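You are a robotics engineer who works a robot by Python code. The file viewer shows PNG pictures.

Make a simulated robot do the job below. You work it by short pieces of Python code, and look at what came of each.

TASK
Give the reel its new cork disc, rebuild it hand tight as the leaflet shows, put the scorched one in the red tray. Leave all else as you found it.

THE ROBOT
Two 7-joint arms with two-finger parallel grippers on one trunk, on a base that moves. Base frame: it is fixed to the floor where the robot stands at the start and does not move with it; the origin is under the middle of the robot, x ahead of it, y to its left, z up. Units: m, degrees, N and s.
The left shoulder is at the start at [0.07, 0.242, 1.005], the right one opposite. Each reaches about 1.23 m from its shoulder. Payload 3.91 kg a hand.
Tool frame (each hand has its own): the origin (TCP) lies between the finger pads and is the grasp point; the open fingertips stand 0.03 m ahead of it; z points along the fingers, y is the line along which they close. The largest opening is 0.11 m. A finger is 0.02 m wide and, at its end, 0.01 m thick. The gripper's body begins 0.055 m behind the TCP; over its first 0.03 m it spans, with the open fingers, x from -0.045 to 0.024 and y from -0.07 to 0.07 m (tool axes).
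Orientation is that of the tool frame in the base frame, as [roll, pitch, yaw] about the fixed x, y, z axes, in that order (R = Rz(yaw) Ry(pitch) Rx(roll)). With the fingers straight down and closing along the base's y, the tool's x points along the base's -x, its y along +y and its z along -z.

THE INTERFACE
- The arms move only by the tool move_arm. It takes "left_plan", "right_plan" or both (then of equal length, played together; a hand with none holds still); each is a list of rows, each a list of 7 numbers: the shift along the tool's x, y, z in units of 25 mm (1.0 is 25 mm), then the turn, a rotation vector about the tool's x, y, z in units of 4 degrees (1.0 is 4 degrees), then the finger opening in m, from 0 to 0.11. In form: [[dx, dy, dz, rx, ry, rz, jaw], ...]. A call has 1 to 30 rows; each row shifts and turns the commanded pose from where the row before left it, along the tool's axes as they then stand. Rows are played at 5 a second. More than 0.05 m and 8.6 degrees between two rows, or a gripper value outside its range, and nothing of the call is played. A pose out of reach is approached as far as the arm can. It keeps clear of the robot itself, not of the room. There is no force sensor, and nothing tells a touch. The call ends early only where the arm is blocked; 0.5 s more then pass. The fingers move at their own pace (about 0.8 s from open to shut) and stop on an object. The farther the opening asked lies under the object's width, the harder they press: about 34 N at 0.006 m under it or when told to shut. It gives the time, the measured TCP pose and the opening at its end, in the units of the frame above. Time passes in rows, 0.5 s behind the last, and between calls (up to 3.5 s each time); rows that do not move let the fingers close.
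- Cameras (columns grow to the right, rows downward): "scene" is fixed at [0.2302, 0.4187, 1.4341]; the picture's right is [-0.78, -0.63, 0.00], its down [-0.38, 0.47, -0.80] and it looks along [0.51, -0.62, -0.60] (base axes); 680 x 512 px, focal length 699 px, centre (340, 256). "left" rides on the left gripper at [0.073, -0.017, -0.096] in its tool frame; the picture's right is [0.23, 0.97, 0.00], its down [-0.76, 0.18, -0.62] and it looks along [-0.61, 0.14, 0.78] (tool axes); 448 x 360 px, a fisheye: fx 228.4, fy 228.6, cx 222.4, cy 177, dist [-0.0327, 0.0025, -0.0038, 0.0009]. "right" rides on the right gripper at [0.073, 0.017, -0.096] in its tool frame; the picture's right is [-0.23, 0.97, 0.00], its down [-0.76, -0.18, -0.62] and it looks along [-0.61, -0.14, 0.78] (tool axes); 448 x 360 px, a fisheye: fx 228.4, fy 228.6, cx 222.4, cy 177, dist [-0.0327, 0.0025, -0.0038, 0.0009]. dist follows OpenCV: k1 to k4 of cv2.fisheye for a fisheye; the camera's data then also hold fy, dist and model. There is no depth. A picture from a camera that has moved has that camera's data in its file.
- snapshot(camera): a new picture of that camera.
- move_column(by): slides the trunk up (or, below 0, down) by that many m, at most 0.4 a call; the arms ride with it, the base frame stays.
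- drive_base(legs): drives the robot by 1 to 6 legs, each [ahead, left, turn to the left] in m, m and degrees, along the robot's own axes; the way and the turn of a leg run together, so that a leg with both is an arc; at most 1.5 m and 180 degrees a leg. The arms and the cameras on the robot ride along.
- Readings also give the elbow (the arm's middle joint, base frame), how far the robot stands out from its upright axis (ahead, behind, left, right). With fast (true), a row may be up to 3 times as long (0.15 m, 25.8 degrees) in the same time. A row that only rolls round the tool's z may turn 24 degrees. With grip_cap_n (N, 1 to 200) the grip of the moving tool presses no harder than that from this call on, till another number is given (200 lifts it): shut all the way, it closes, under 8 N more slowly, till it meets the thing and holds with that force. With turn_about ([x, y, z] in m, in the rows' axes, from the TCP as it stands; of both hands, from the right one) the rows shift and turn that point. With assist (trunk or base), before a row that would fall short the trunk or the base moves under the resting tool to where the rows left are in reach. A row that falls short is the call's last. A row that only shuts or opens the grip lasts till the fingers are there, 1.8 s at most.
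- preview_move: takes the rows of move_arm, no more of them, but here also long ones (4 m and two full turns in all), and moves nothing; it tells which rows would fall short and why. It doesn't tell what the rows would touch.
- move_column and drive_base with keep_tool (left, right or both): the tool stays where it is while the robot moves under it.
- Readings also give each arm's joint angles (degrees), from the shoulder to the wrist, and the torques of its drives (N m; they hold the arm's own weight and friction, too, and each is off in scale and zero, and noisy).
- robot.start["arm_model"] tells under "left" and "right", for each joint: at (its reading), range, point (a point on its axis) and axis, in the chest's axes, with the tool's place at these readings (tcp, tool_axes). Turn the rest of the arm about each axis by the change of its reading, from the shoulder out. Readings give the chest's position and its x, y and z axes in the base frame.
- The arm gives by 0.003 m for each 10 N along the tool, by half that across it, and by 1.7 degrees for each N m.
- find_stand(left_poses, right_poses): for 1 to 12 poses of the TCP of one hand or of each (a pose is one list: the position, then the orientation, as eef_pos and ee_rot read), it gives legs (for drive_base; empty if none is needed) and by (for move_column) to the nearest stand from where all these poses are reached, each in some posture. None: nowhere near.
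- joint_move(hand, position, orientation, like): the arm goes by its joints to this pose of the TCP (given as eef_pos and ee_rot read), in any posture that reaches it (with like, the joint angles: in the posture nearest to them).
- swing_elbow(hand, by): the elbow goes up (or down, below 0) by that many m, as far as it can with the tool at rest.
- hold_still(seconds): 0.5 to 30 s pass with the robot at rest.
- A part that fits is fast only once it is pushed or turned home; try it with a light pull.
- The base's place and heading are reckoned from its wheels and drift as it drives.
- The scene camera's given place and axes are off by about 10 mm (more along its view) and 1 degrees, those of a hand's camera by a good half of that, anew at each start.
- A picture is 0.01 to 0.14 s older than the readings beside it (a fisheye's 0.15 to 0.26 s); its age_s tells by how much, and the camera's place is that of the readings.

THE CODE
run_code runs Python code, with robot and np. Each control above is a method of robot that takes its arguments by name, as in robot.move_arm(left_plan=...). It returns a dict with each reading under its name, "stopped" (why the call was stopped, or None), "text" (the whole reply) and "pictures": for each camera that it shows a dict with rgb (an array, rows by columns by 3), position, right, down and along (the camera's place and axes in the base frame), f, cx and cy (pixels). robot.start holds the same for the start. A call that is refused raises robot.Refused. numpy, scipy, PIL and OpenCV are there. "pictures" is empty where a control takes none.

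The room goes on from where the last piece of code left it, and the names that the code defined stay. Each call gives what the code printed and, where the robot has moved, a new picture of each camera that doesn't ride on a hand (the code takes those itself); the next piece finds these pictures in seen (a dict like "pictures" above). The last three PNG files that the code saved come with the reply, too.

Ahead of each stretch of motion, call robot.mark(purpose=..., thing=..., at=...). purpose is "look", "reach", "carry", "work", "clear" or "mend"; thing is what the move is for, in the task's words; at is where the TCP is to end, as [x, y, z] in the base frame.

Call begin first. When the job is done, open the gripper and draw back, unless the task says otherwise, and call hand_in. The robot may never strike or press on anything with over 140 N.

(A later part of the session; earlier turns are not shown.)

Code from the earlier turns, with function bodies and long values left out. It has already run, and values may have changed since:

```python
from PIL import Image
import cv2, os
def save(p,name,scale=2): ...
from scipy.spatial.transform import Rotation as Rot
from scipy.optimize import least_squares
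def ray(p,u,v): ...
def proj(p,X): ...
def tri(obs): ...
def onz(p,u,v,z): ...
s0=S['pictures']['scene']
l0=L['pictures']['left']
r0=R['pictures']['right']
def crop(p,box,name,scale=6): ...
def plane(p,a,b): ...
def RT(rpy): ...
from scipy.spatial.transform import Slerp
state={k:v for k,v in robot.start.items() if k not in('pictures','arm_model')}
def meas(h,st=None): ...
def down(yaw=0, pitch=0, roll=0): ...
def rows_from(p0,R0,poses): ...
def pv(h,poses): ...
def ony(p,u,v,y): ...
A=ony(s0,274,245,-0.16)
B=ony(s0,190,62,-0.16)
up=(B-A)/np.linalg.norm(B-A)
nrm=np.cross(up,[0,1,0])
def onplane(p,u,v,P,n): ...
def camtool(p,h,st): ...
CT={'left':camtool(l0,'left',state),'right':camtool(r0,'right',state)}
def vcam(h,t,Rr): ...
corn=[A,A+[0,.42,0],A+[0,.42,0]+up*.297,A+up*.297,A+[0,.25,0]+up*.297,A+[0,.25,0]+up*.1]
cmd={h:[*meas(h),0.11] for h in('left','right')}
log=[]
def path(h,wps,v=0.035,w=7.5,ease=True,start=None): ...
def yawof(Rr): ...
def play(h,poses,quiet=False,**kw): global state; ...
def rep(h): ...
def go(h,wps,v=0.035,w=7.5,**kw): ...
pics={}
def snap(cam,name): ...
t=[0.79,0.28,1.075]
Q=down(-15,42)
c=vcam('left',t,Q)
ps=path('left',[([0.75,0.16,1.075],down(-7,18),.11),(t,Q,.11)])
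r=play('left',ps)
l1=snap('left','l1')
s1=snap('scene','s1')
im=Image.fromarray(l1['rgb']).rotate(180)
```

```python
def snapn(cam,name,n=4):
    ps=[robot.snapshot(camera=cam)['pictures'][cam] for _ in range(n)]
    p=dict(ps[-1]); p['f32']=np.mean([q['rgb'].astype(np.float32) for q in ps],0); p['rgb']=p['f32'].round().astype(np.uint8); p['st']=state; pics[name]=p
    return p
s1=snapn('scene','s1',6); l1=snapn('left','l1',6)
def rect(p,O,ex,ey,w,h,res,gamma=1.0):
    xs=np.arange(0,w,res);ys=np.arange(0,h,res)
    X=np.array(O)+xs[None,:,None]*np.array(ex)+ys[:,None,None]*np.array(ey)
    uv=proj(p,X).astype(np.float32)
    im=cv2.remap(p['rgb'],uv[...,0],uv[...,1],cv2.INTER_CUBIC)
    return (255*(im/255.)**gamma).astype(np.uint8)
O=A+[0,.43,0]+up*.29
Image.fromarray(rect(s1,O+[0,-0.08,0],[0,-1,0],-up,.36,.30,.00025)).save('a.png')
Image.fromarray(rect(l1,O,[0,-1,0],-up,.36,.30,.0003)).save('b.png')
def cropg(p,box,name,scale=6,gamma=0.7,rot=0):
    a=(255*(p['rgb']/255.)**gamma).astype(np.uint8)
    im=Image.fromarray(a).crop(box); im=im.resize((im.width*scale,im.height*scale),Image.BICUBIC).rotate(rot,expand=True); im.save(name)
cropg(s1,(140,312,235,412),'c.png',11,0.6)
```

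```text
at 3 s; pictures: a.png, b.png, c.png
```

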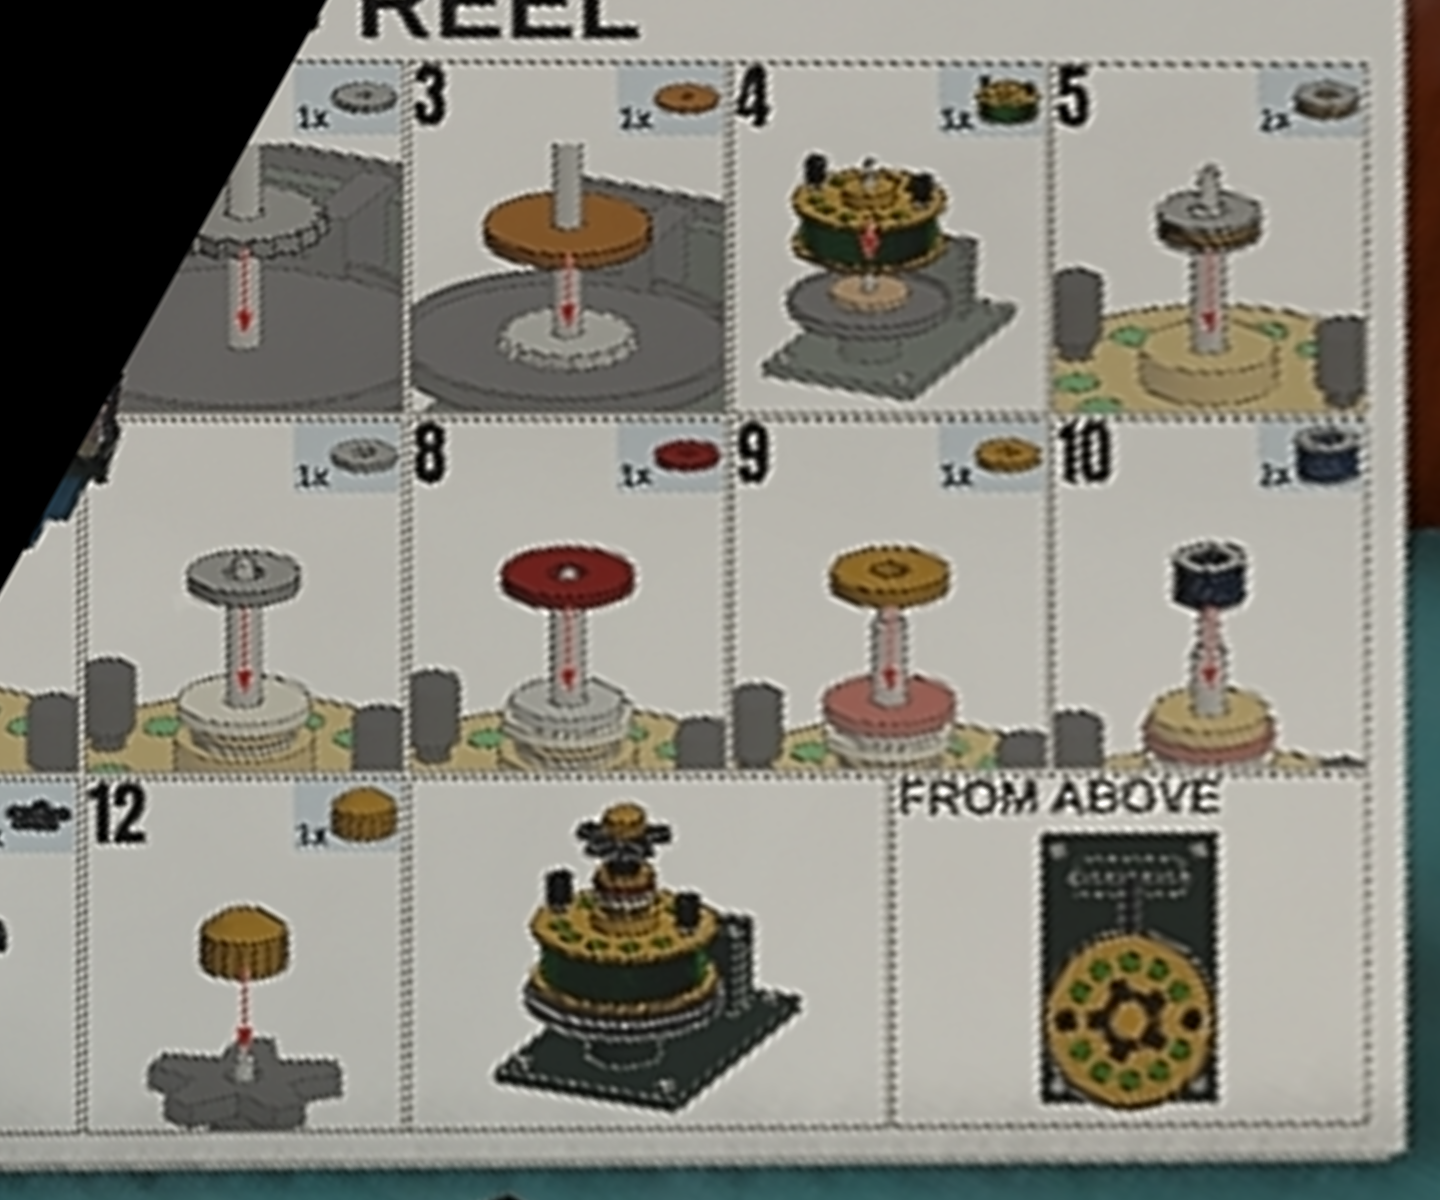

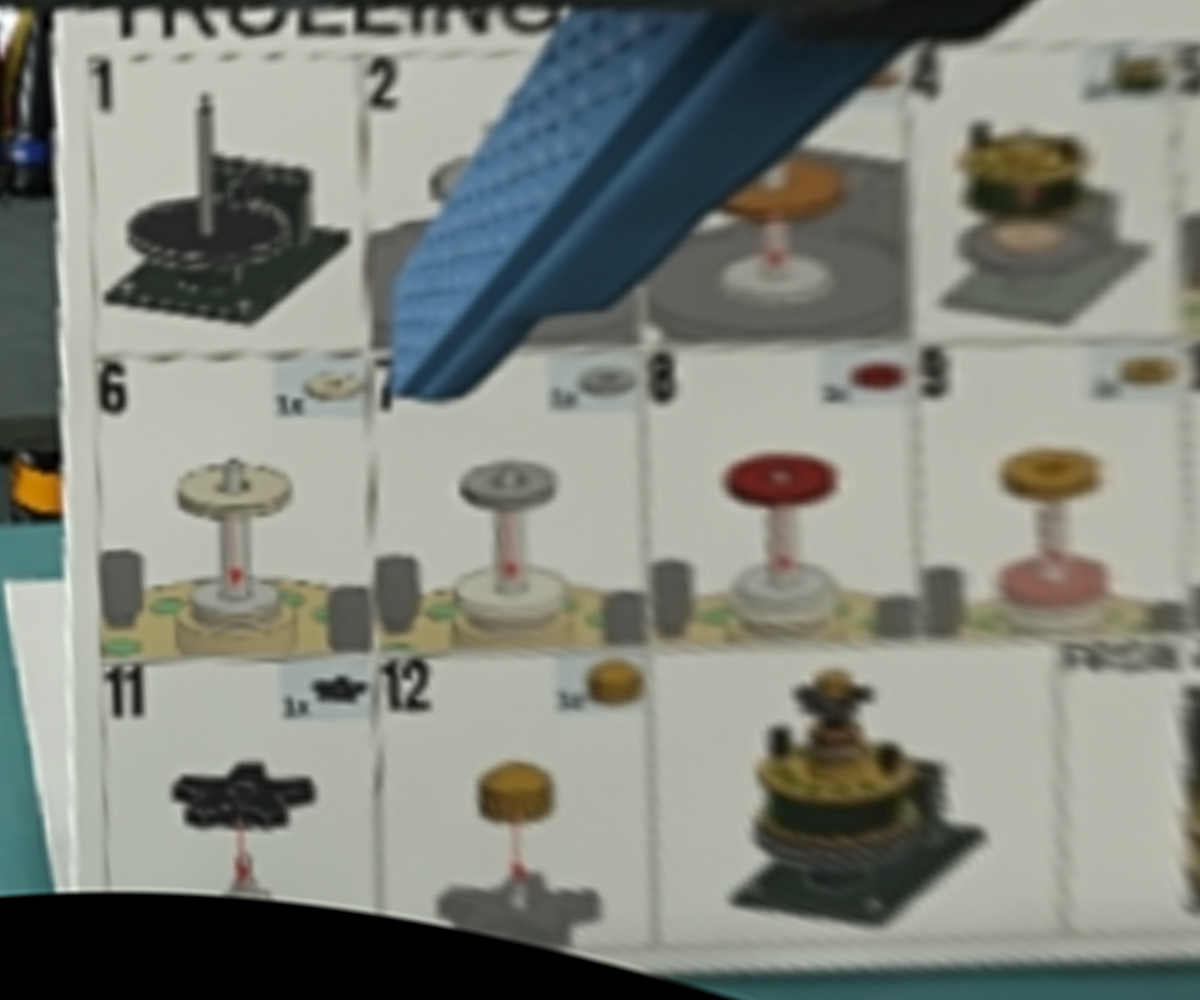

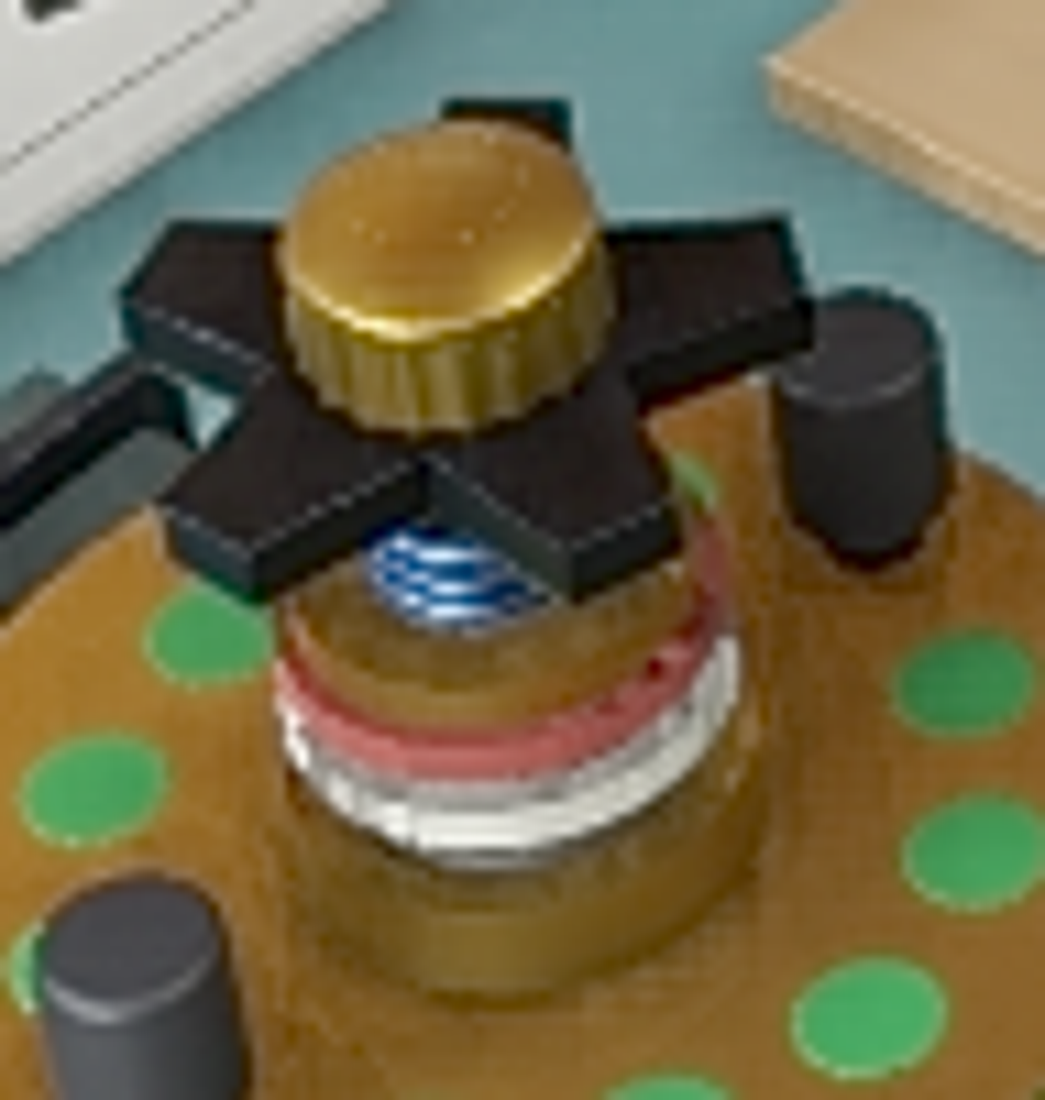

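```python
t=[0.636,0.147,1.065];Q=down(-45)
ps=path('left',[(t,Q,.075)])
print(len(ps),pv('left',ps))
robot.mark(purpose='reach',thing='cap nut',at=[0.636,0.147,1.012])
r=play('left',ps)
l2=snapn('left','l2');s2=snapn('scene','s2')
cropg(l2,(0,0,448,240),'a.png',3,0.8)
cropg(s2,(60,180,290,512),'b.png',4,0.7)
```

```text
8 every row is in reach
left t 4.8 pos [0.6364 0.1507 1.0669] err mm [0.4 3.7 1.9] rot err [-0.14 -0.14 -0.1 ] yaw -45.1 grip 0.0752 
   q [104.1, 45.3, -77.3, 115.3, -71.1, 105.5, -151.4] tau [39.69, -6.65, 18.28, -3.05, 0.55, -0.08, 0.11]
at 5 s; pictures: scene, a.png, b.png
```

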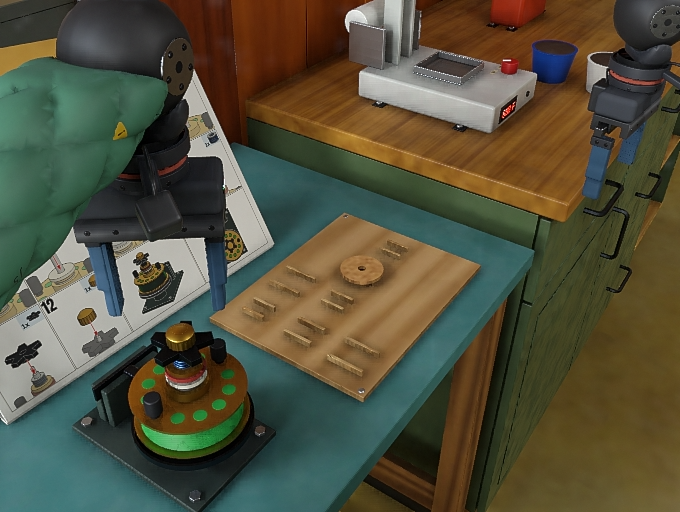

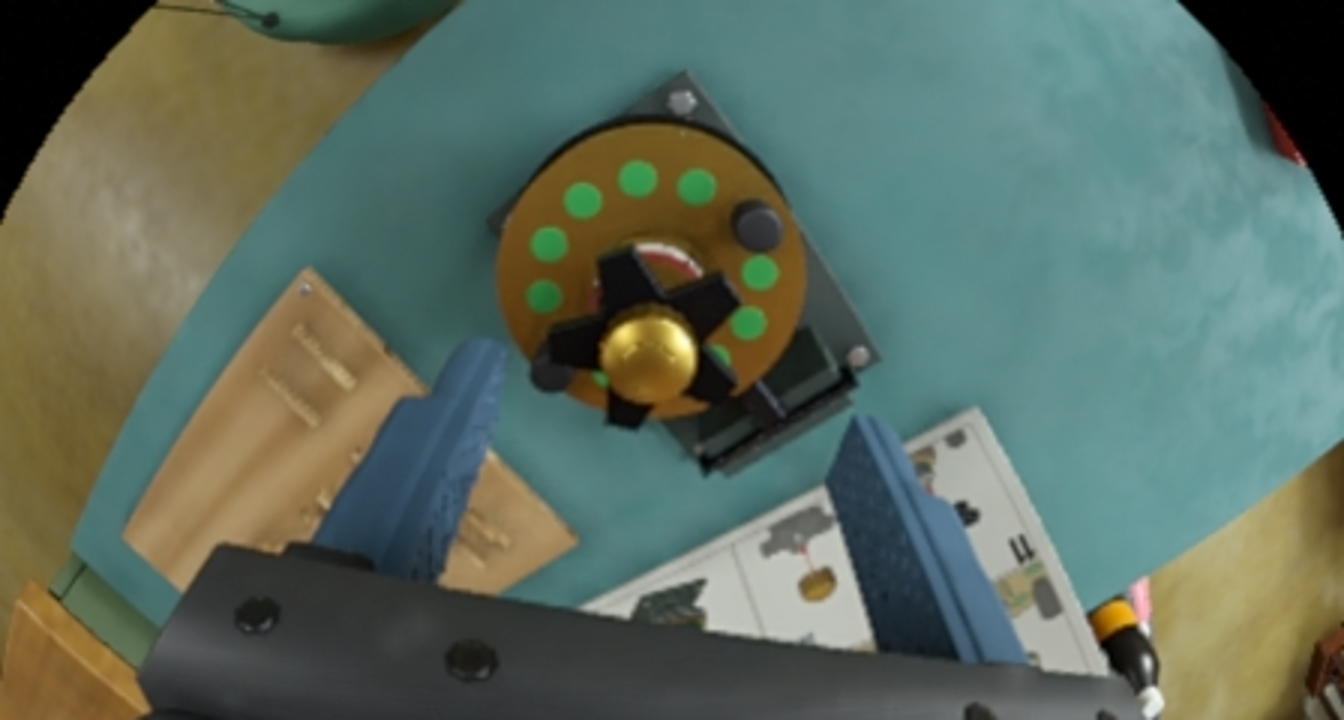

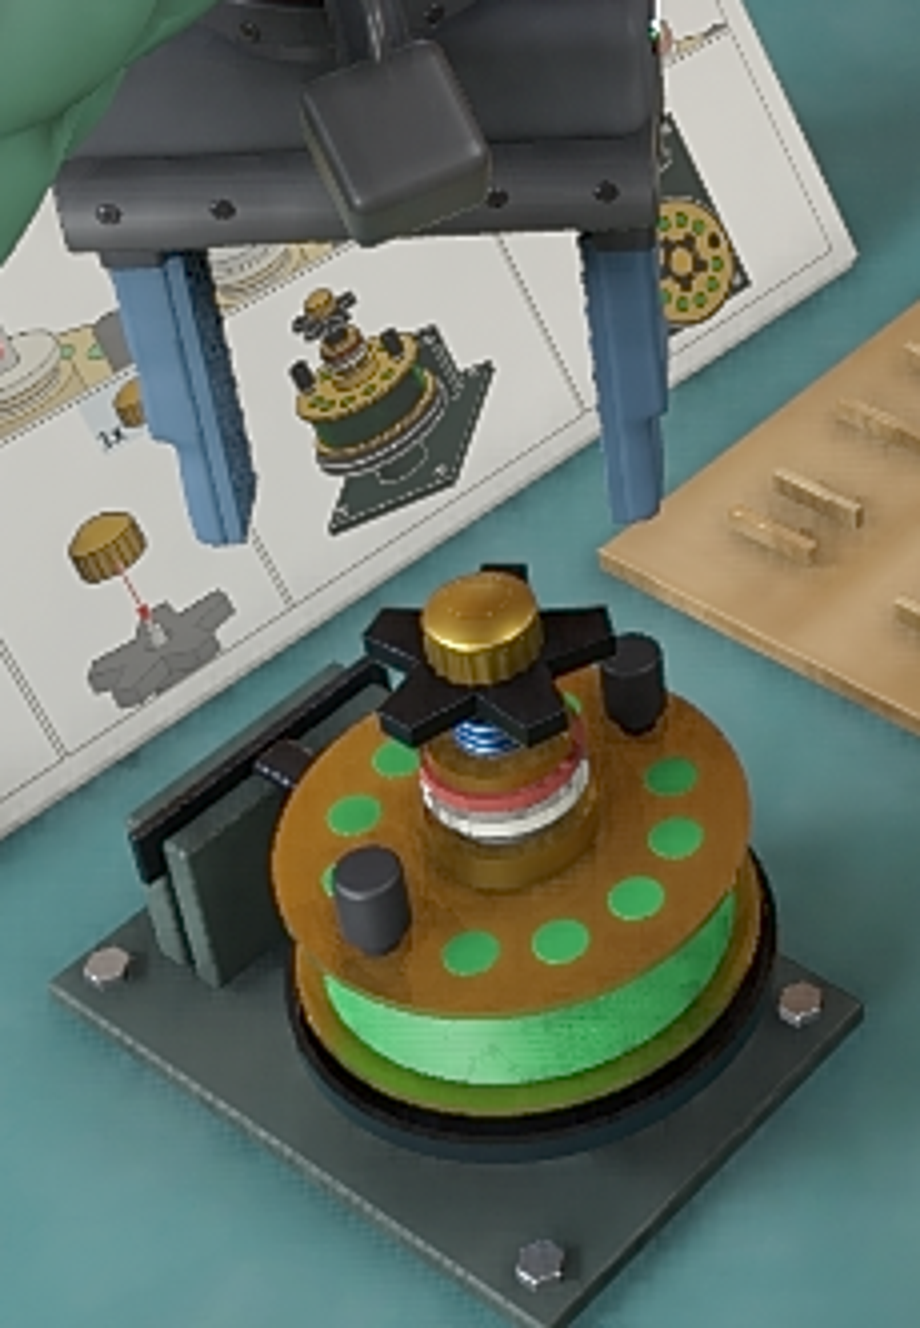

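```python
for n in('l1','l2'):
    p=pics[n];print(n,p['position'],camtool(p,'left',p['st']))
print(robot.preview_move(left_plan=[[0,0,0,0,0,0,.075]]))
from scipy import ndimage as ndi
def dots(p,box=None,amin=25,amax=900):
    a=p.get('f32',p['rgb'].astype(np.float32))
    g=(a[...,1]-a[...,0])/(a[...,1]+a[...,0]+1); gb=(a[...,1]-a[...,2])/(a[...,1]+a[...,2]+1)
    m=(g>0.15)&(gb>0.18)&(a[...,1]>50)
    lab,n=ndi.label(m);out=[]
    for i in range(1,n+1):
        mm=lab==i;ar=mm.sum()
        if amin<ar<amax:
            big=ndi.binary_dilation(mm,iterations=2);ring=ndi.binary_dilation(mm,iterations=3)&~big
            d=a[...,1]-a[...,0]; hi=np.median(d[ndi.binary_erosion(mm)]) if ndi.binary_erosion(mm).any() else d[mm].max(); lo=np.median(d[ring])
            w=np.clip((d-lo)/(hi-lo),0,1)*big; w=np.clip((w-.2)/.6,0,1)
            y,x=ndi.center_of_mass(w)
            if box is None or(box[0]<x<box[2] and box[1]<y<box[3]): out.append((round(x,2),round(y,2),int(ar)))
    return out
print(dots(s1,(120,330,260,430)));print(dots(l2));print(dots(l0))
def grid(p,box,name,scale=8,gamma=0.75,step=10,pts=None,curves=None):
    a=(255*(p['rgb']/255.)**gamma).astype(np.uint8)
    im=np.array(Image.fromarray(a).crop(box).resize(((box[2]-box[0])*scale,(box[3]-box[1])*scale),Image.BICUBIC))
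    f=lambda u,v:(int(round((u-box[0]+.5)*scale-.5)),int(round((v-box[1]+.5)*scale-.5)))
    for u in range(-(-box[0]//step)*step,box[2],step):
        x=f(u,0)[0];cv2.line(im,(x,0),(x,8),(255,255,0),1);cv2.putText(im,str(u),(x-12,20),0,.4,(255,255,0),1)
    for v in range(-(-box[1]//step)*step,box[3],step):
        y=f(0,v)[1];cv2.line(im,(0,y),(8,y),(255,255,0),1);cv2.putText(im,str(v),(10,y+4),0,.4,(255,255,0),1)
    for q in (pts if pts is not None else []):
        cv2.drawMarker(im,f(*q[:2]),(255,0,255),cv2.MARKER_CROSS,9,1)
    for c in (curves or []):
        for q in c: cv2.circle(im,f(*q),1,(0,255,255),-1)
    if name: Image.fromarray(im).save(name)
    return im
grid(l2,(150,15,310,165),'a.png',8)
grid(s2,(70,400,280,512),'b.png',6)
grid(l0,(0,0,200,125),'c.png',7)
```

```text
l1 [0.6728 0.2959 1.0997] {'pos': array([ 0.07044597, -0.01676798, -0.0959515 ]), 'M': array([[ 0.2278606 ,  0.97368304,  0.00288143],
       [-0.76028208,  0.17983515, -0.62422784],
       [-0.6081367 ,  0.14007074,  0.78132804]])}
l2 [0.574  0.1901 1.163 ] {'pos': array([ 0.07161909, -0.01638907, -0.09635058]), 'M': array([[ 2.25568825e-01,  9.74142355e-01, -8.87387546e-04],
       [-7.63914047e-01,  1.76197266e-01, -6.20737224e-01],
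       [-6.04568563e-01,  1.40643034e-01,  7.84015115e-01]])}
{'stopped': None, 'text': 'every row is in reach', 'every row is in reach': '', 'pictures': {}}
[(np.float64(158.65), np.float64(369.03), 72), (np.float64(227.34), np.float64(373.71), 89), (np.float64(148.07), np.float64(383.25), 94), (np.float64(228.47), np.float64(389.01), 103), (np.float64(218.54), np.float64(404.13), 116), (np.float64(199.72), np.float64(414.85), 120), (np.float64(177.31), np.float64(417.81), 118)]
[(np.float64(212.1), np.float64(59.12), 122), (np.float64(231.72), np.float64(61.85), 116), (np.float64(193.82), np.float64(66.39), 117), (np.float64(182.52), np.float64(80.92), 108), (np.float64(252.72), np.float64(90.3), 109), (np.float64(180.81), np.float64(98.36), 91), (np.float64(248.85), np.float64(107.11), 95)]
[(np.float64(297.37), np.float64(32.99), 133), (np.float64(308.39), np.float64(51.45), 121), (np.float64(356.9), np.float64(55.79), 46), (np.float64(325.35), np.float64(62.4), 99), (np.float64(343.44), np.float64(63.66), 85), (np.float64(438.59), np.float64(241.72), 57), (np.float64(442.28), np.float64(251.02), 88)]
at 5 s; pictures: scene, a.png, b.png, c.png
```

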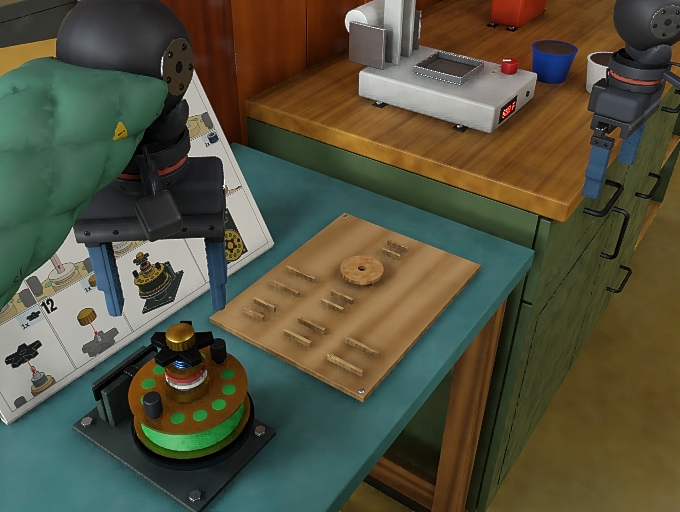

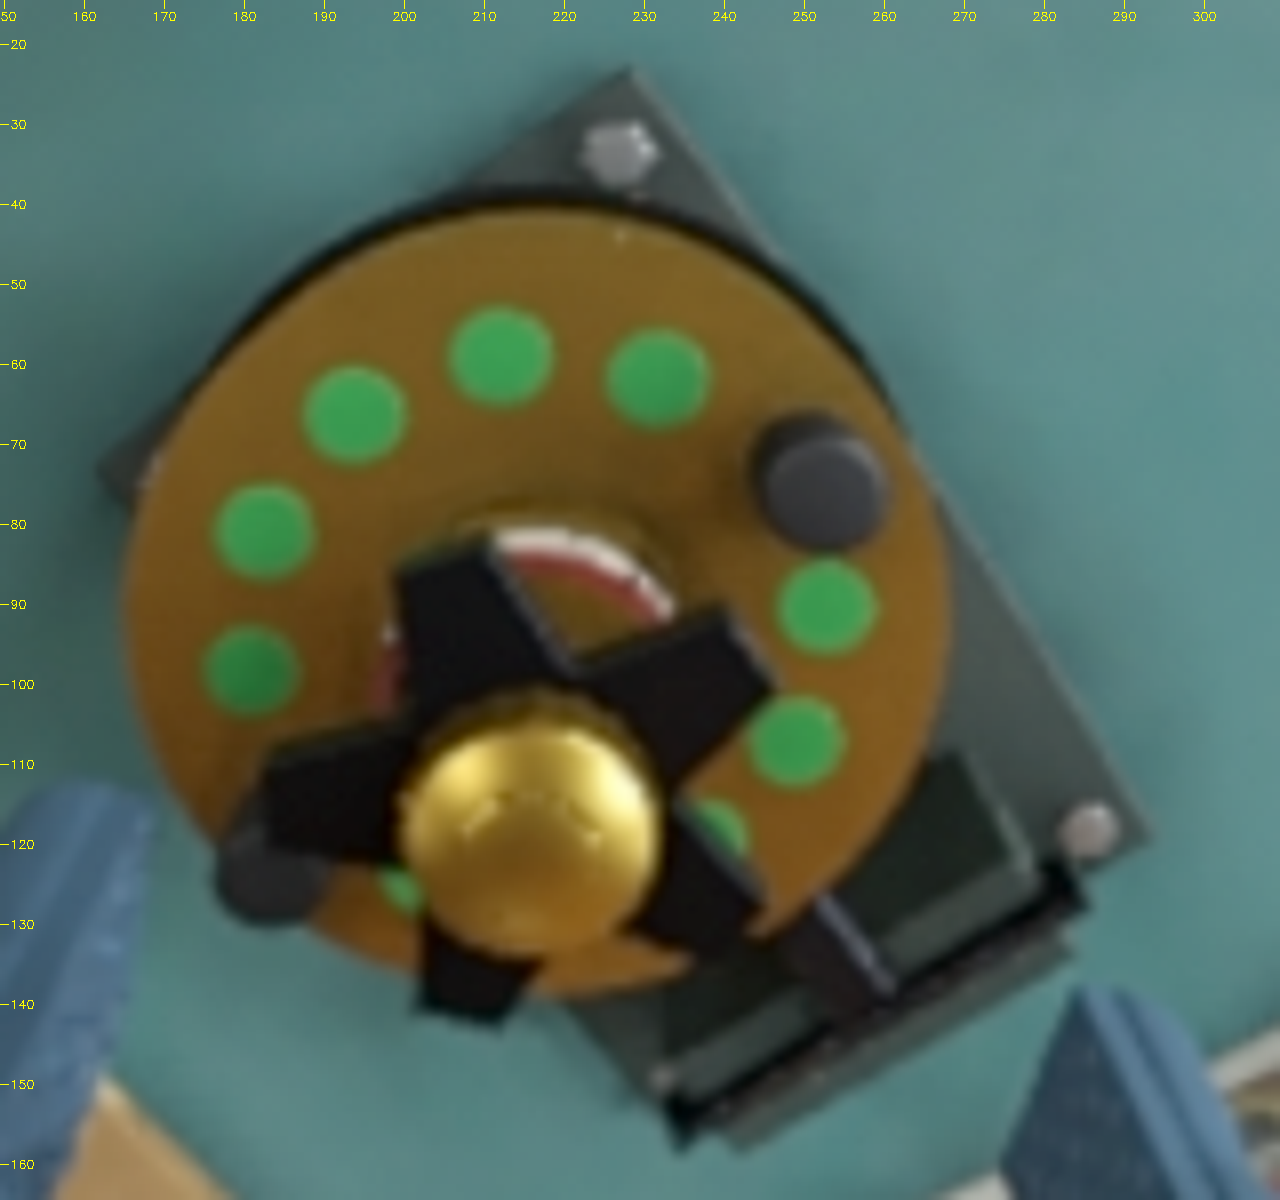

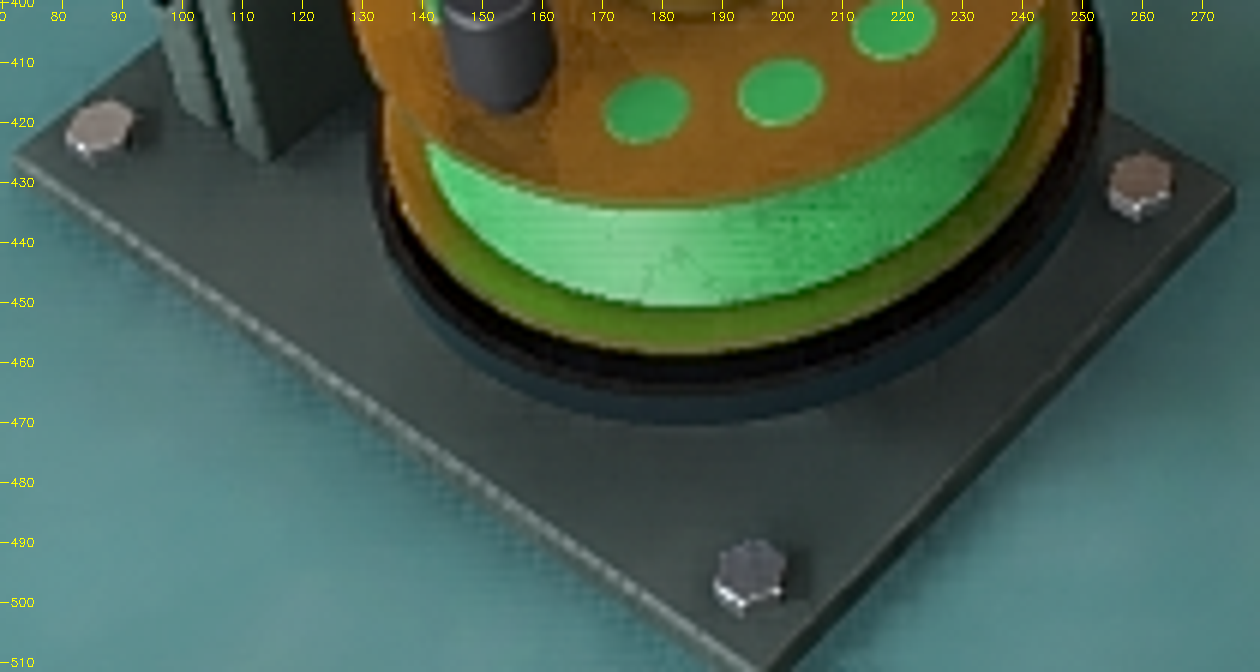

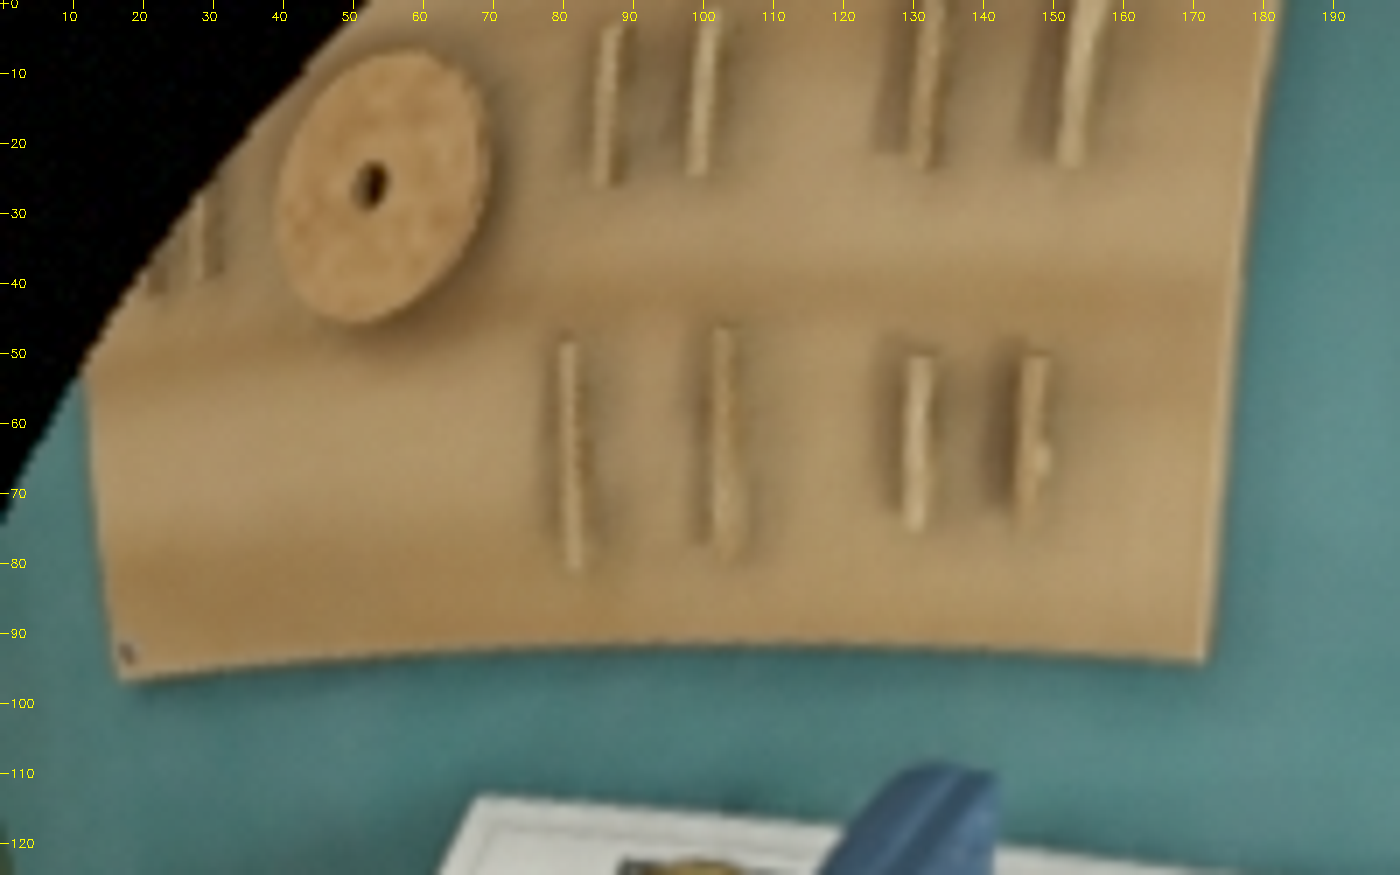

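```python
for i in range(3):
    r=robot.snapshot(camera='left');p=r['pictures']['left'];print(p['position'],p['right'],p['along'],p['age_s'])
r=robot.hold_still(seconds=0.5);print(r['text'])
state={k:v for k,v in r.items() if k!='pictures'}
p=robot.snapshot(camera='left')['pictures']['left'];print(p['position'],p['right'],p['along']);print(camtool(p,'left',state))
p=robot.snapshot(camera='right')['pictures']['right'];print(camtool(p,'right',state))
```

```text
[0.574  0.1901 1.163 ] [5.308e-01 8.474e-01 1.000e-04] [ 0.5283 -0.3309 -0.7819] 0.179
[0.574  0.1901 1.163 ] [5.308e-01 8.474e-01 1.000e-04] [ 0.5283 -0.3309 -0.7819] 0.179
[0.574  0.1901 1.163 ] [5.308e-01 8.474e-01 1.000e-04] [ 0.5283 -0.3309 -0.7819] 0.179
t: 5.4
left_eef_pos: [0.6361, 0.1502, 1.0648]
left_ee_rot: [-179.9, 0.2, 134.9]
left_grip_width: 0.0752
left_joint angles: [104.1, 45.3, -77.3, 115.3, -71.0, 105.5, -151.3]
left_joint torques: [40.2, -5.48, 17.98, -2.76, 0.42, -0.08, -0.11]
left_elbow: [0.4622, 0.6005, 1.1131]
right_eef_pos: [0.4648, -0.4428, 0.9977]
right_ee_rot: [-180.0, -0.2, -180.0]
right_grip_width: 0.11
right_joint angles: [13.3, 116.8, -1.2, 134.4, 117.7, -80.8, 38.8]
right_joint torques: [14.17, 41.97, 11.57, -3.92, 0.01, -0.29, -0.04]
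right_elbow: [0.0486, -0.7266, 1.2507]
trunk travel left (down, up): [-0.45, 0.49]
robot x, y, heading: [0.0018, -0.0005, -0.3]
stands out: [0.693, 0.27, 0.686, 0.828]
chest position: [0.007, -0.0017, 1.0061]
chest axes: [[1.0, -0.0001, -0.0066], [0.0001, 1.0, 0.0017], [0.0066, -0.0017, 1.0]]
[0.5732 0.1904 1.1629] [ 0.5283  0.8491 -0.0012] [ 0.5293 -0.3305 -0.7814]
{'pos': array([ 0.07253171, -0.01635017, -0.0983254 ]), 'M': array([[ 0.2285422 ,  0.97357071, -0.00129696],
       [-0.76263793,  0.17822159, -0.62165368],
       [-0.60499284,  0.143001  ,  0.7832682 ]])}
{'pos': array([ 0.07303291,  0.016     , -0.09524565]), 'M': array([[-0.22639024,  0.974     , -0.00319027],
       [-0.76052556, -0.1789    , -0.62425853],
       [-0.60853089, -0.139     ,  0.78128059]])}
at 5 s; pictures: scene
```

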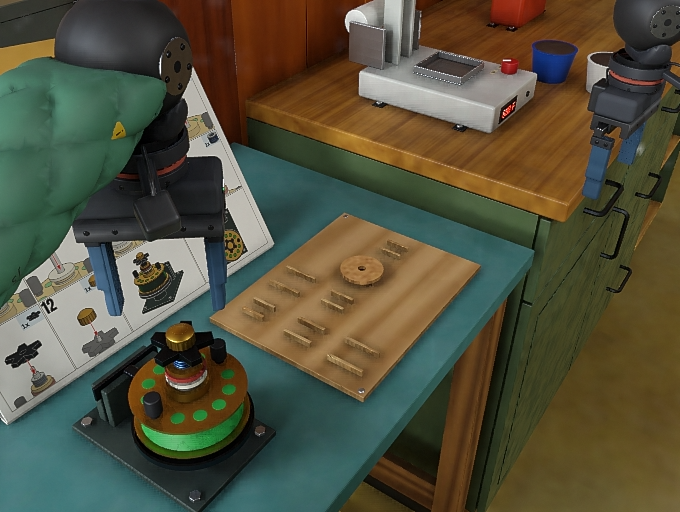

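```python
def mosaic(ims,name,cols=None):
    cols=cols or len(ims);h=max(i.shape[0] for i in ims);w=max(i.shape[1] for i in ims);rws=-(-len(ims)//cols)
    M=np.zeros((h*rws,w*cols,3),np.uint8)
    for k,i in enumerate(ims): M[(k//cols)*h:(k//cols)*h+i.shape[0],(k%cols)*w:(k%cols)*w+i.shape[1]]=i
    Image.fromarray(M).save(name)
def around(p,u,v,r=20,scale=10,**kw):
    H,W=p['rgb'].shape[:2];u=int(np.clip(u,r,W-r));v=int(np.clip(v,r,H-r))
    return grid(p,(u-r,v-r,u+r,v+r),None,scale,**kw)
def toolpts(st,pts,h='left'):
    t,Rr=meas(h,st);return t+Rr.apply(pts)
def tips(w): return np.array([[sx*.01,sy*(w/2+d),.03] for sy in(-1,1) for d in(0,.01) for sx in(1,-1)])
T2=toolpts(l2['st'],tips(.0752));T0=toolpts(l0.get('st',robot.start),tips(.11))
mosaic([around(l2,155,128,25,pts=proj(l2,T2)),around(l2,290,155,25,pts=proj(l2,T2)),around(s2,113,300,25,pts=proj(s2,T2)),around(s2,218,297,25,pts=proj(s2,T2)),around(l0,130,125,25,pts=proj(l0,T0)),around(l0,312,160,25,pts=proj(l0,T0))],'a.png',3)
mosaic([around(s1,209,319,15),around(s1,345,214,15),around(s1,480,266,15),around(s1,362,395,15),around(s1,362,268,15),around(s1,274,245,15),around(s1,10,420,15),around(s1,532,252,15),
 around(l2,102,93,15),around(l2,42,179,15),around(l2,192,180,15),around(l2,325,136,15),around(l2,27,185,15),around(l0,250,96,15),around(l0,325,155,15)],'b.png',4)
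```

```text
at 5 s; pictures: a.png, b.png
```

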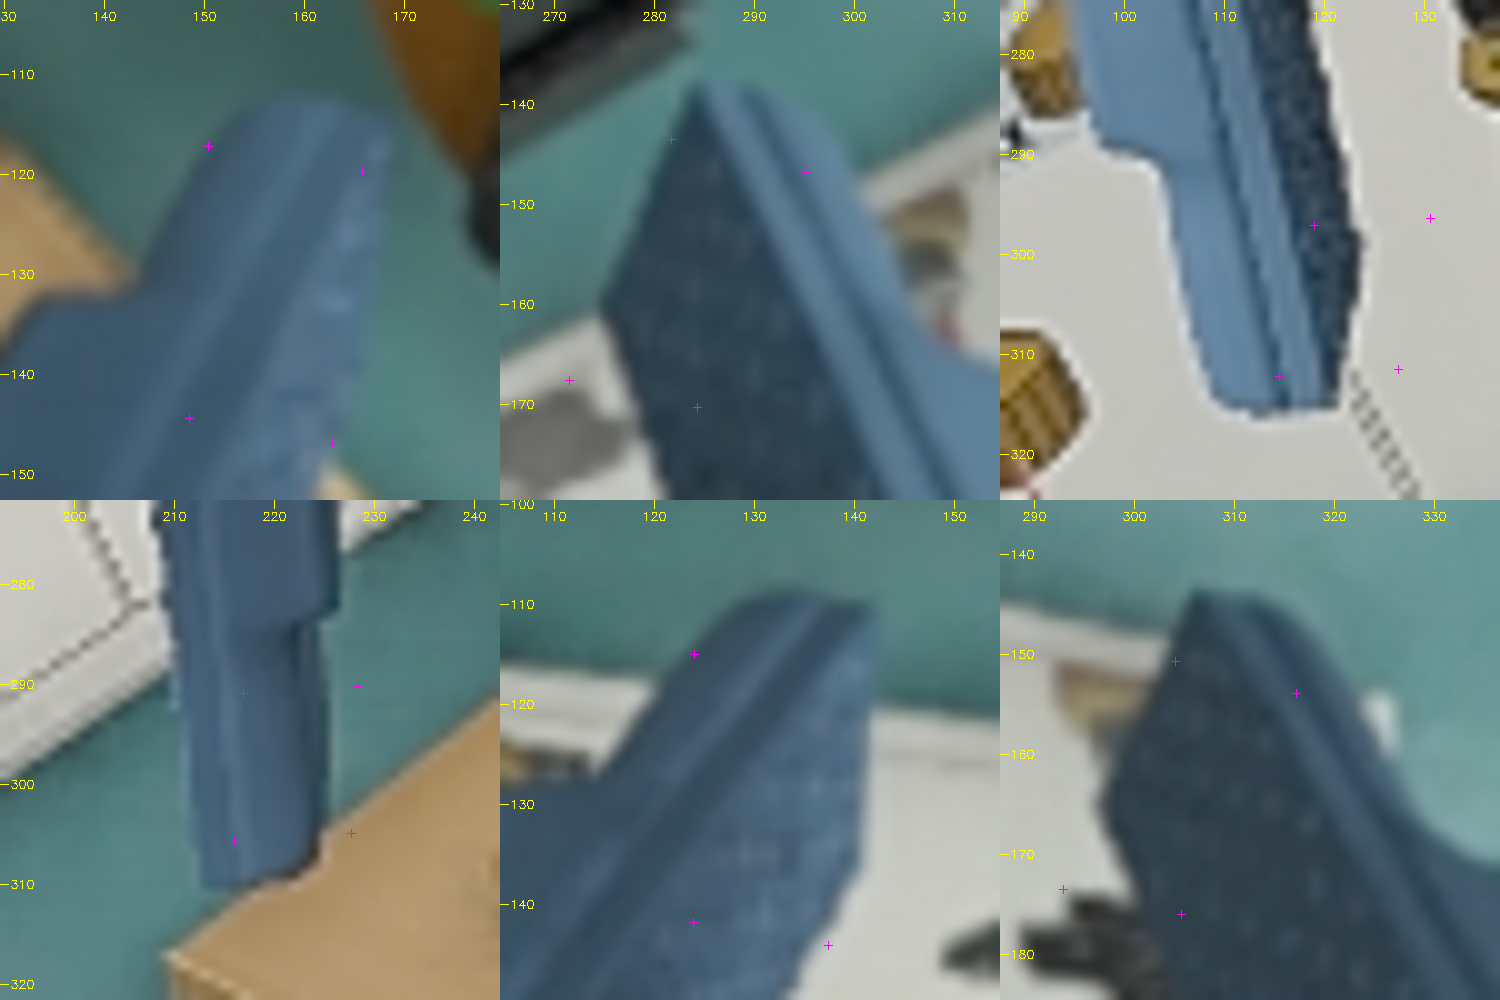

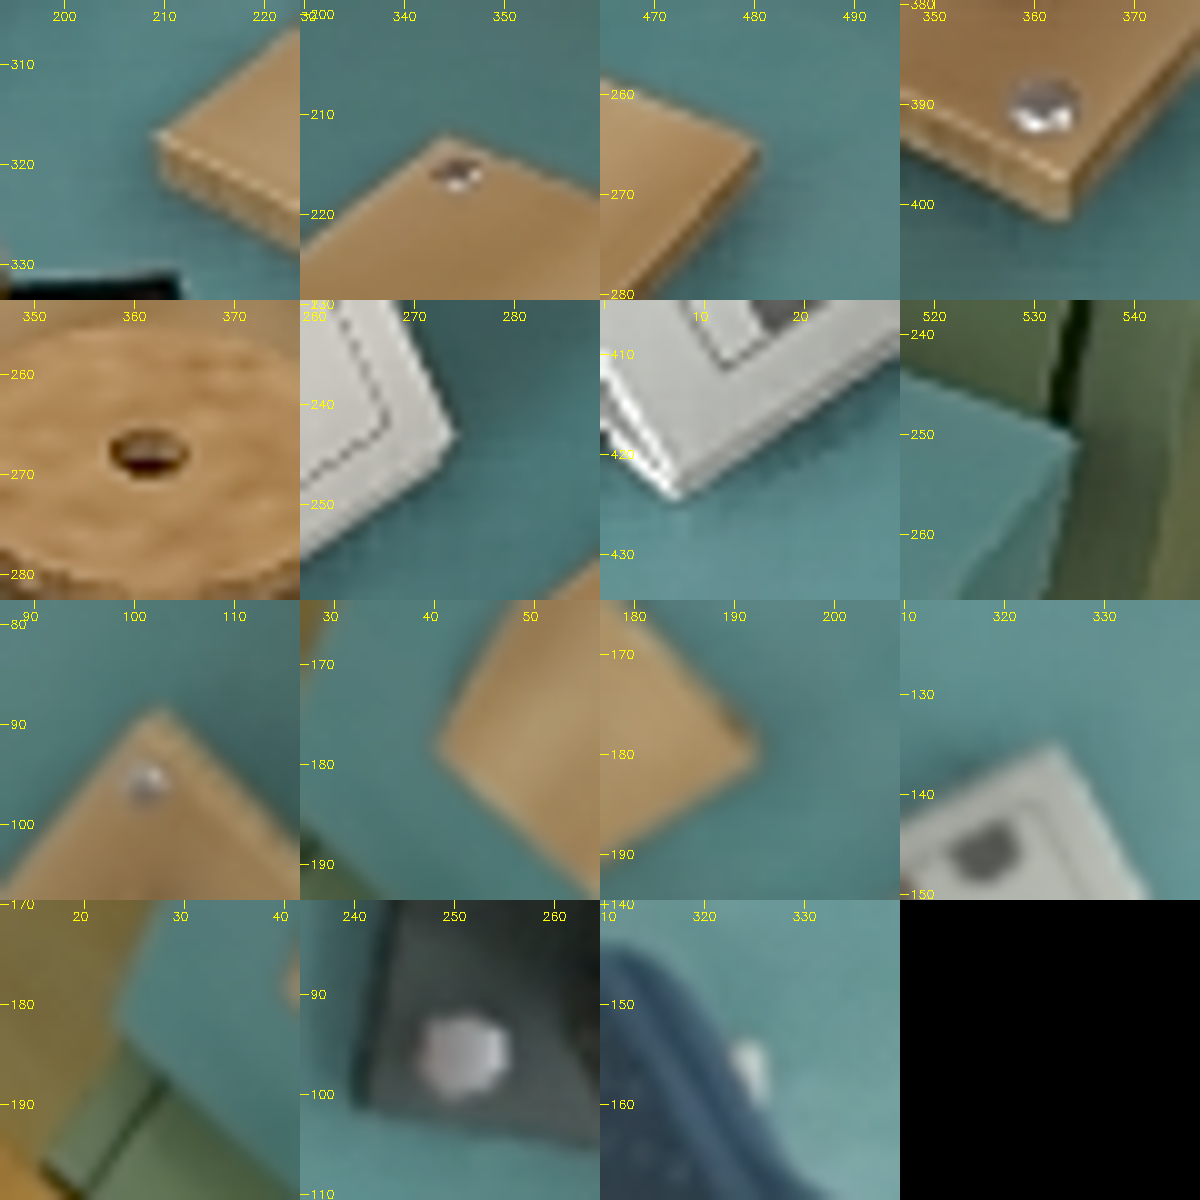

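```python
l0=dict(l0);l0['st']={k:v for k,v in robot.start.items() if k not in('pictures','arm_model')};pics['l0']=l0
NOMP=np.array([0.073,-0.0169,-0.096])
_r=np.array([0.2257,0.9742,0]);_a=np.array([-0.6080,0.1409,0.7813]);_a-=_r*(_a@_r)/(_r@_r);_r/=np.linalg.norm(_r);_a/=np.linalg.norm(_a)
NOMR=Rot.from_matrix(np.array([_r,np.cross(_a,_r),_a]).T)  # camera->tool
def camR(p): return Rot.from_matrix(np.array([p['right'],p['down'],p['along']]).T)
def tcp_from_pic(p):
    Rt=camR(p)*NOMR.inv(); return np.array(p['position'])-Rt.apply(NOMP),Rt
def tcp_prior(p):
    a,Ra=tcp_from_pic(p);b,Rb=meas('left',p['st'])
    return (a+b)/2,Rot.concatenate([Ra,Rb]).mean()
def mkcam(base,pos,Rc):
    M=Rc.as_matrix();c={k:base[k] for k in('f','fy','cx','cy','dist','model','rgb','f32') if k in base}
    c.update(position=pos,right=M[:,0],down=M[:,1],along=M[:,2]);return c
def handcam(base,t,Rt,ch):
    return mkcam(base,t+Rt.apply(NOMP+ch[:3]),Rt*NOMR*Rot.from_rotvec(ch[3:6]))
def scenecam(base,cs): return mkcam(base,np.array(s0['position'])+cs[:3],camR(s0)*Rot.from_rotvec(cs[3:6]))
OBS=[] # (picture, point name, u, v, sigma)
def ob(pic,name,u,v,s=0.5): OBS.append((pic,name,u,v,s))
for k,(u,v) in {0:(177.31,417.81),1:(199.72,414.85),2:(218.54,404.13),3:(228.47,389.01),4:(227.34,373.71),9:(148.07,383.25)}.items(): ob('S','dot%d'%k,u,v,.2)
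for k,(u,v) in {0:(231.72,61.85),1:(212.1,59.12),2:(193.82,66.39),3:(182.52,80.92),4:(180.81,98.36),10:(252.72,90.3),9:(248.85,107.11)}.items(): ob('l2','dot%d'%k,u,v,.2)
for k,(u,v) in {6:(297.37,32.99),7:(308.39,51.45),8:(325.35,62.4),9:(343.44,63.66)}.items(): ob('l0','dot%d'%k,u,v,.25)
for n,u,v in[('bFL',86.3,420.5),('bNR',259.8,429.3),('bNL',194.8,494.5),('pFL',71.5,425.5),('cFL',208.8,317),('cFR',344.3,212),('cNR',481,265.3),('cNL',363,397.5),('sFR',345.2,215.7),('sNL',361,389.7),('cork',361.4,267.9),('gBL',12.3,411.7),('gBR',267.5,242),('tab',534.5,250.5)]: ob('S',n,u,v)
for n,u,v in[('bNL',226.8,33.8),('bFL',285.7,118.3),('bFR',232.3,149.3),('pFL',293.3,119.5),('cNL',102.3,88.3),('sNL',101.2,96),('cNR',40.3,178.5),('cFL',192.8,180.2),('gBL',323.5,140.5)]: ob('l2',n,u,v,.6)
ob('l2','tab',24,183,1.0)
for n,u,v in[('bFR',251,96),('cFL',171.8,94.2),('cFR',16.6,97),('sFR',17.7,93.2),('cork',52.6,26),('gBR',69.5,118.3)]: ob('l0',n,u,v,.6)
TIP=[('l2','hand',.0752,1,-1,169,114),('l2','hand',.0752,-1,-1,165.7,140),('l2','hand',.0752,1,1,284.3,137.7),('l2','hand',.0752,-1,1,274.5,160.3),
('l0','hand',.11,1,-1,142.5,110),('l0','hand',.11,-1,-1,140.7,136.3),('l0','hand',.11,1,1,306,143.5),('l0','hand',.11,-1,1,296.3,165),
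('l2','scene',.0752,1,1,121.2,315.2),('l2','scene',.0752,-1,1,123.8,298.3),('l2','scene',.0752,1,-1,212.8,310.5)]
BA={}
def bundle(verbose=True):
    hp=sorted({o[0] for o in OBS if o[0]!='S'}|{t[0] for t in TIP});pn=sorted({o[1] for o in OBS if not o[1].startswith('dot')})
    pri={n:tcp_prior(pics[n]) for n in hp}
    P0=[]
    for n in pn:
        o=[(s1 if a=='S' else pics[a],u,v) for a,b,u,v,s in OBS if b==n]
        P0.append(BA['pts'][n] if n in BA.get('pts',{}) else tri(o)[0] if len(o)>1 else onz(*o[0],.84))
    x0=np.r_[np.zeros(12),BA.get('ring',[.636,.147,.925,.041,2.6]),0,0,0,np.zeros(6*len(hp)),np.ravel(P0)]
    def unpack(x):
        ch,cs,ring,fg=x[:6],x[6:12],x[12:17],x[17:20];d=x[20:20+6*len(hp)].reshape(-1,6);P=dict(zip(pn,x[20+6*len(hp):].reshape(-1,3)))
        for k in range(12):
            a=ring[4]+k*np.pi/6;P['dot%d'%k]=ring[:3]+ring[3]*np.array([np.cos(a),np.sin(a),0])
        T={n:(pri[n][0]+d[i,:3],Rot.from_rotvec(d[i,3:])*pri[n][1]) for i,n in enumerate(hp)}
        C={n:handcam(pics[n],*T[n],ch) for n in hp};C['S']=scenecam(s1,cs)
        return ch,cs,ring,fg,d,P,T,C
    def res(x,det=False):
        ch,cs,ring,fg,d,P,T,C=unpack(x);r=[];D=[]
        for a,b,u,v,s in OBS:
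            e=proj(C[a],P[b])-[u,v];r+=list(e/s);D.append((a,b,e.round(1)))
        for a,cam,w,sx,sy,u,v in TIP:
            X=T[a][0]+T[a][1].apply([sx*(.01+fg[0]),sy*(w/2+fg[1]),.03+fg[2]]);e=proj(C[a if cam=='hand' else 'S'],X)-[u,v];r+=list(e/.6);D.append((a,cam+str((sx,sy)),e.round(1)))
        r+=list(ch[:3]/.004)+list(ch[3:]/.01)+list(cs[:3]/.01)+list(cs[3:]/.017)+list(fg/[.0005,.0005,.0003])
        r+=list((d/[.0007,.0007,.0007,.0015,.0015,.0015]).ravel())
        for grp in(['bFL','bNR','bNL','bFR'],['cFL','cFR','cNR','cNL'],['sFR','sNL']):
            z=np.array([P[g][2] for g in grp]);r+=list((z-z.mean())/.0002)
        return D if det else np.array(r)
    sol=least_squares(res,x0,x_scale=1e-3,loss='soft_l1',f_scale=2)
    ch,cs,ring,fg,d,P,T,C=unpack(sol.x);sd=np.sqrt(np.diag(np.linalg.pinv(sol.jac.T@sol.jac)))
    BA.update(ch=ch,cs=cs,ring=ring,fg=fg,pts=P,T=T,C=C,d=dict(zip(hp,d)))
    print('cost',round(sol.cost,1),'n',len(sol.fun),'\nhand',(ch[:3]*1e3).round(1),np.degrees(ch[3:]).round(2),'sd',(sd[:3]*1e3).round(1),'\nscene',(cs[:3]*1e3).round(1),np.degrees(cs[3:]).round(2),'\nring',ring.round(4),'sd',(sd[12:16]*1e3).round(1),'fg',(fg*1e3).round(2))
    if verbose:
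        print([(a,b,e.tolist()) for a,b,e in res(sol.x,True) if np.abs(e).max()>.75])
        print({n:P[n].round(4).tolist() for n in pn}); print({n:((d[i,:3]*1e3).round(1).tolist(),np.degrees(d[i,3:]).round(2).tolist()) for i,n in enumerate(hp)})
bundle()
```

```text
cost 30.0 n 153 
hand [-4.4 -2.3 -4.1] [0.14 0.56 0.49] sd [0.7 0.6 1.1] 
scene [ 9.4 -2.1 -5.5] [ 0.39  0.71 -0.61] 
ring [0.6367 0.1431 0.9304 0.0389 2.1689] sd [0.8 0.6 1.2 0.2] fg [-0.35  0.43  0.02]
[('l2', 'bFR', [2.1, -0.4]), ('l2', 'cNL', [-1.4, 1.1]), ('l0', 'bFR', [-1.0, -0.5]), ('l2', 'scene(1, 1)', [-1.0, -0.6]), ('l2', 'scene(-1, 1)', [-0.3, 1.5]), ('l2', 'scene(1, -1)', [-1.0, -1.0])]
{'bFL': [0.7447, 0.1996, 0.8511], 'bFR': [0.7517, 0.1027, 0.8512], 'bNL': [0.59, 0.1876, 0.8511], 'bNR': [0.597, 0.0924, 0.8512], 'cFL': [0.7723, 0.0034, 0.846], 'cFR': [0.7947, -0.2945, 0.846], 'cNL': [0.5435, -0.0137, 0.846], 'cNR': [0.5654, -0.3116, 0.846], 'cork': [0.6783, -0.1858, 0.859], 'gBL': [0.8149, 0.2424, 0.8509], 'gBR': [0.8298, -0.1625, 0.8451], 'pFL': [0.7589, 0.2101, 0.8416], 'sFR': [0.7874, -0.2879, 0.846], 'sNL': [0.5523, -0.022, 0.846], 'tab': [0.5321, -0.4145, 0.8298]}
{'l0': ([-0.1, 0.1, 0.1], [-0.03, 0.03, -0.1]), 'l2': ([0.0, -0.1, -0.1], [0.03, -0.06, 0.1])}
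at 5 s; pictures: none, as the robot has not moved
```

```python
def SC(p): return scenecam(p,BA['cs'])
def circ(c,r,z,n=60,a0=0,a1=360):
    a=np.radians(np.linspace(a0,a1,n));return np.c_[c[0]+r*np.cos(a),c[1]+r*np.sin(a),np.full(n,z)]
def unwrap(cam,c,r,z0,z1,res=.0001,span=95,W=380,gamma=.65):
    o=np.array(cam['position']);az=np.arctan2(o[1]-c[1],o[0]-c[0])+np.radians(np.linspace(-span,span,W))
    zs=np.arange(z1,z0,-res);X=np.stack(np.broadcast_arrays(c[0]+r*np.cos(az)[None],c[1]+r*np.sin(az)[None],zs[:,None]),-1)
    uv=proj(cam,X).astype(np.float32);im=cv2.remap(cam['rgb'],uv[...,0],uv[...,1],cv2.INTER_CUBIC);im=(255*(im/255.)**gamma).astype(np.uint8)
    for z in np.arange(np.ceil(z0*1000),z1*1000):
        y=int(round((z1-z/1000)/res));big=z%5==0
        for x in(0,W//2-3): cv2.line(im,(x,y),(x+(10 if big else 4),y),(0,255,255),1)
        if big: cv2.putText(im,'%d'%z,(12,y+4),0,.4,(0,255,255),1)
    cv2.putText(im,'r=%.1f'%(r*1e3),(W-70,15),0,.5,(255,255,0),1)
    return im
AX=BA['ring'][:2].copy();sc=SC(s2)
mosaic([unwrap(sc,AX,r,.92,1.01) for r in(.011,.0135,.0185,.0205)],'a.png')
cs_=[(.0135,.997),(.0135,.985),(.0205,.958),(.022,.9304),(.055,.9304)]
mosaic([grid(s2,(140,312,235,412),None,8,.6,curves=[proj(sc,circ(AX,r,z)) for r,z in cs_]),grid(l2,(165,55,265,155),None,8,.6,curves=[proj(BA['C']['l2'],circ(AX,r,z)) for r,z in cs_])],'b.png')
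```

```text
at 5 s; pictures: a.png, b.png
```

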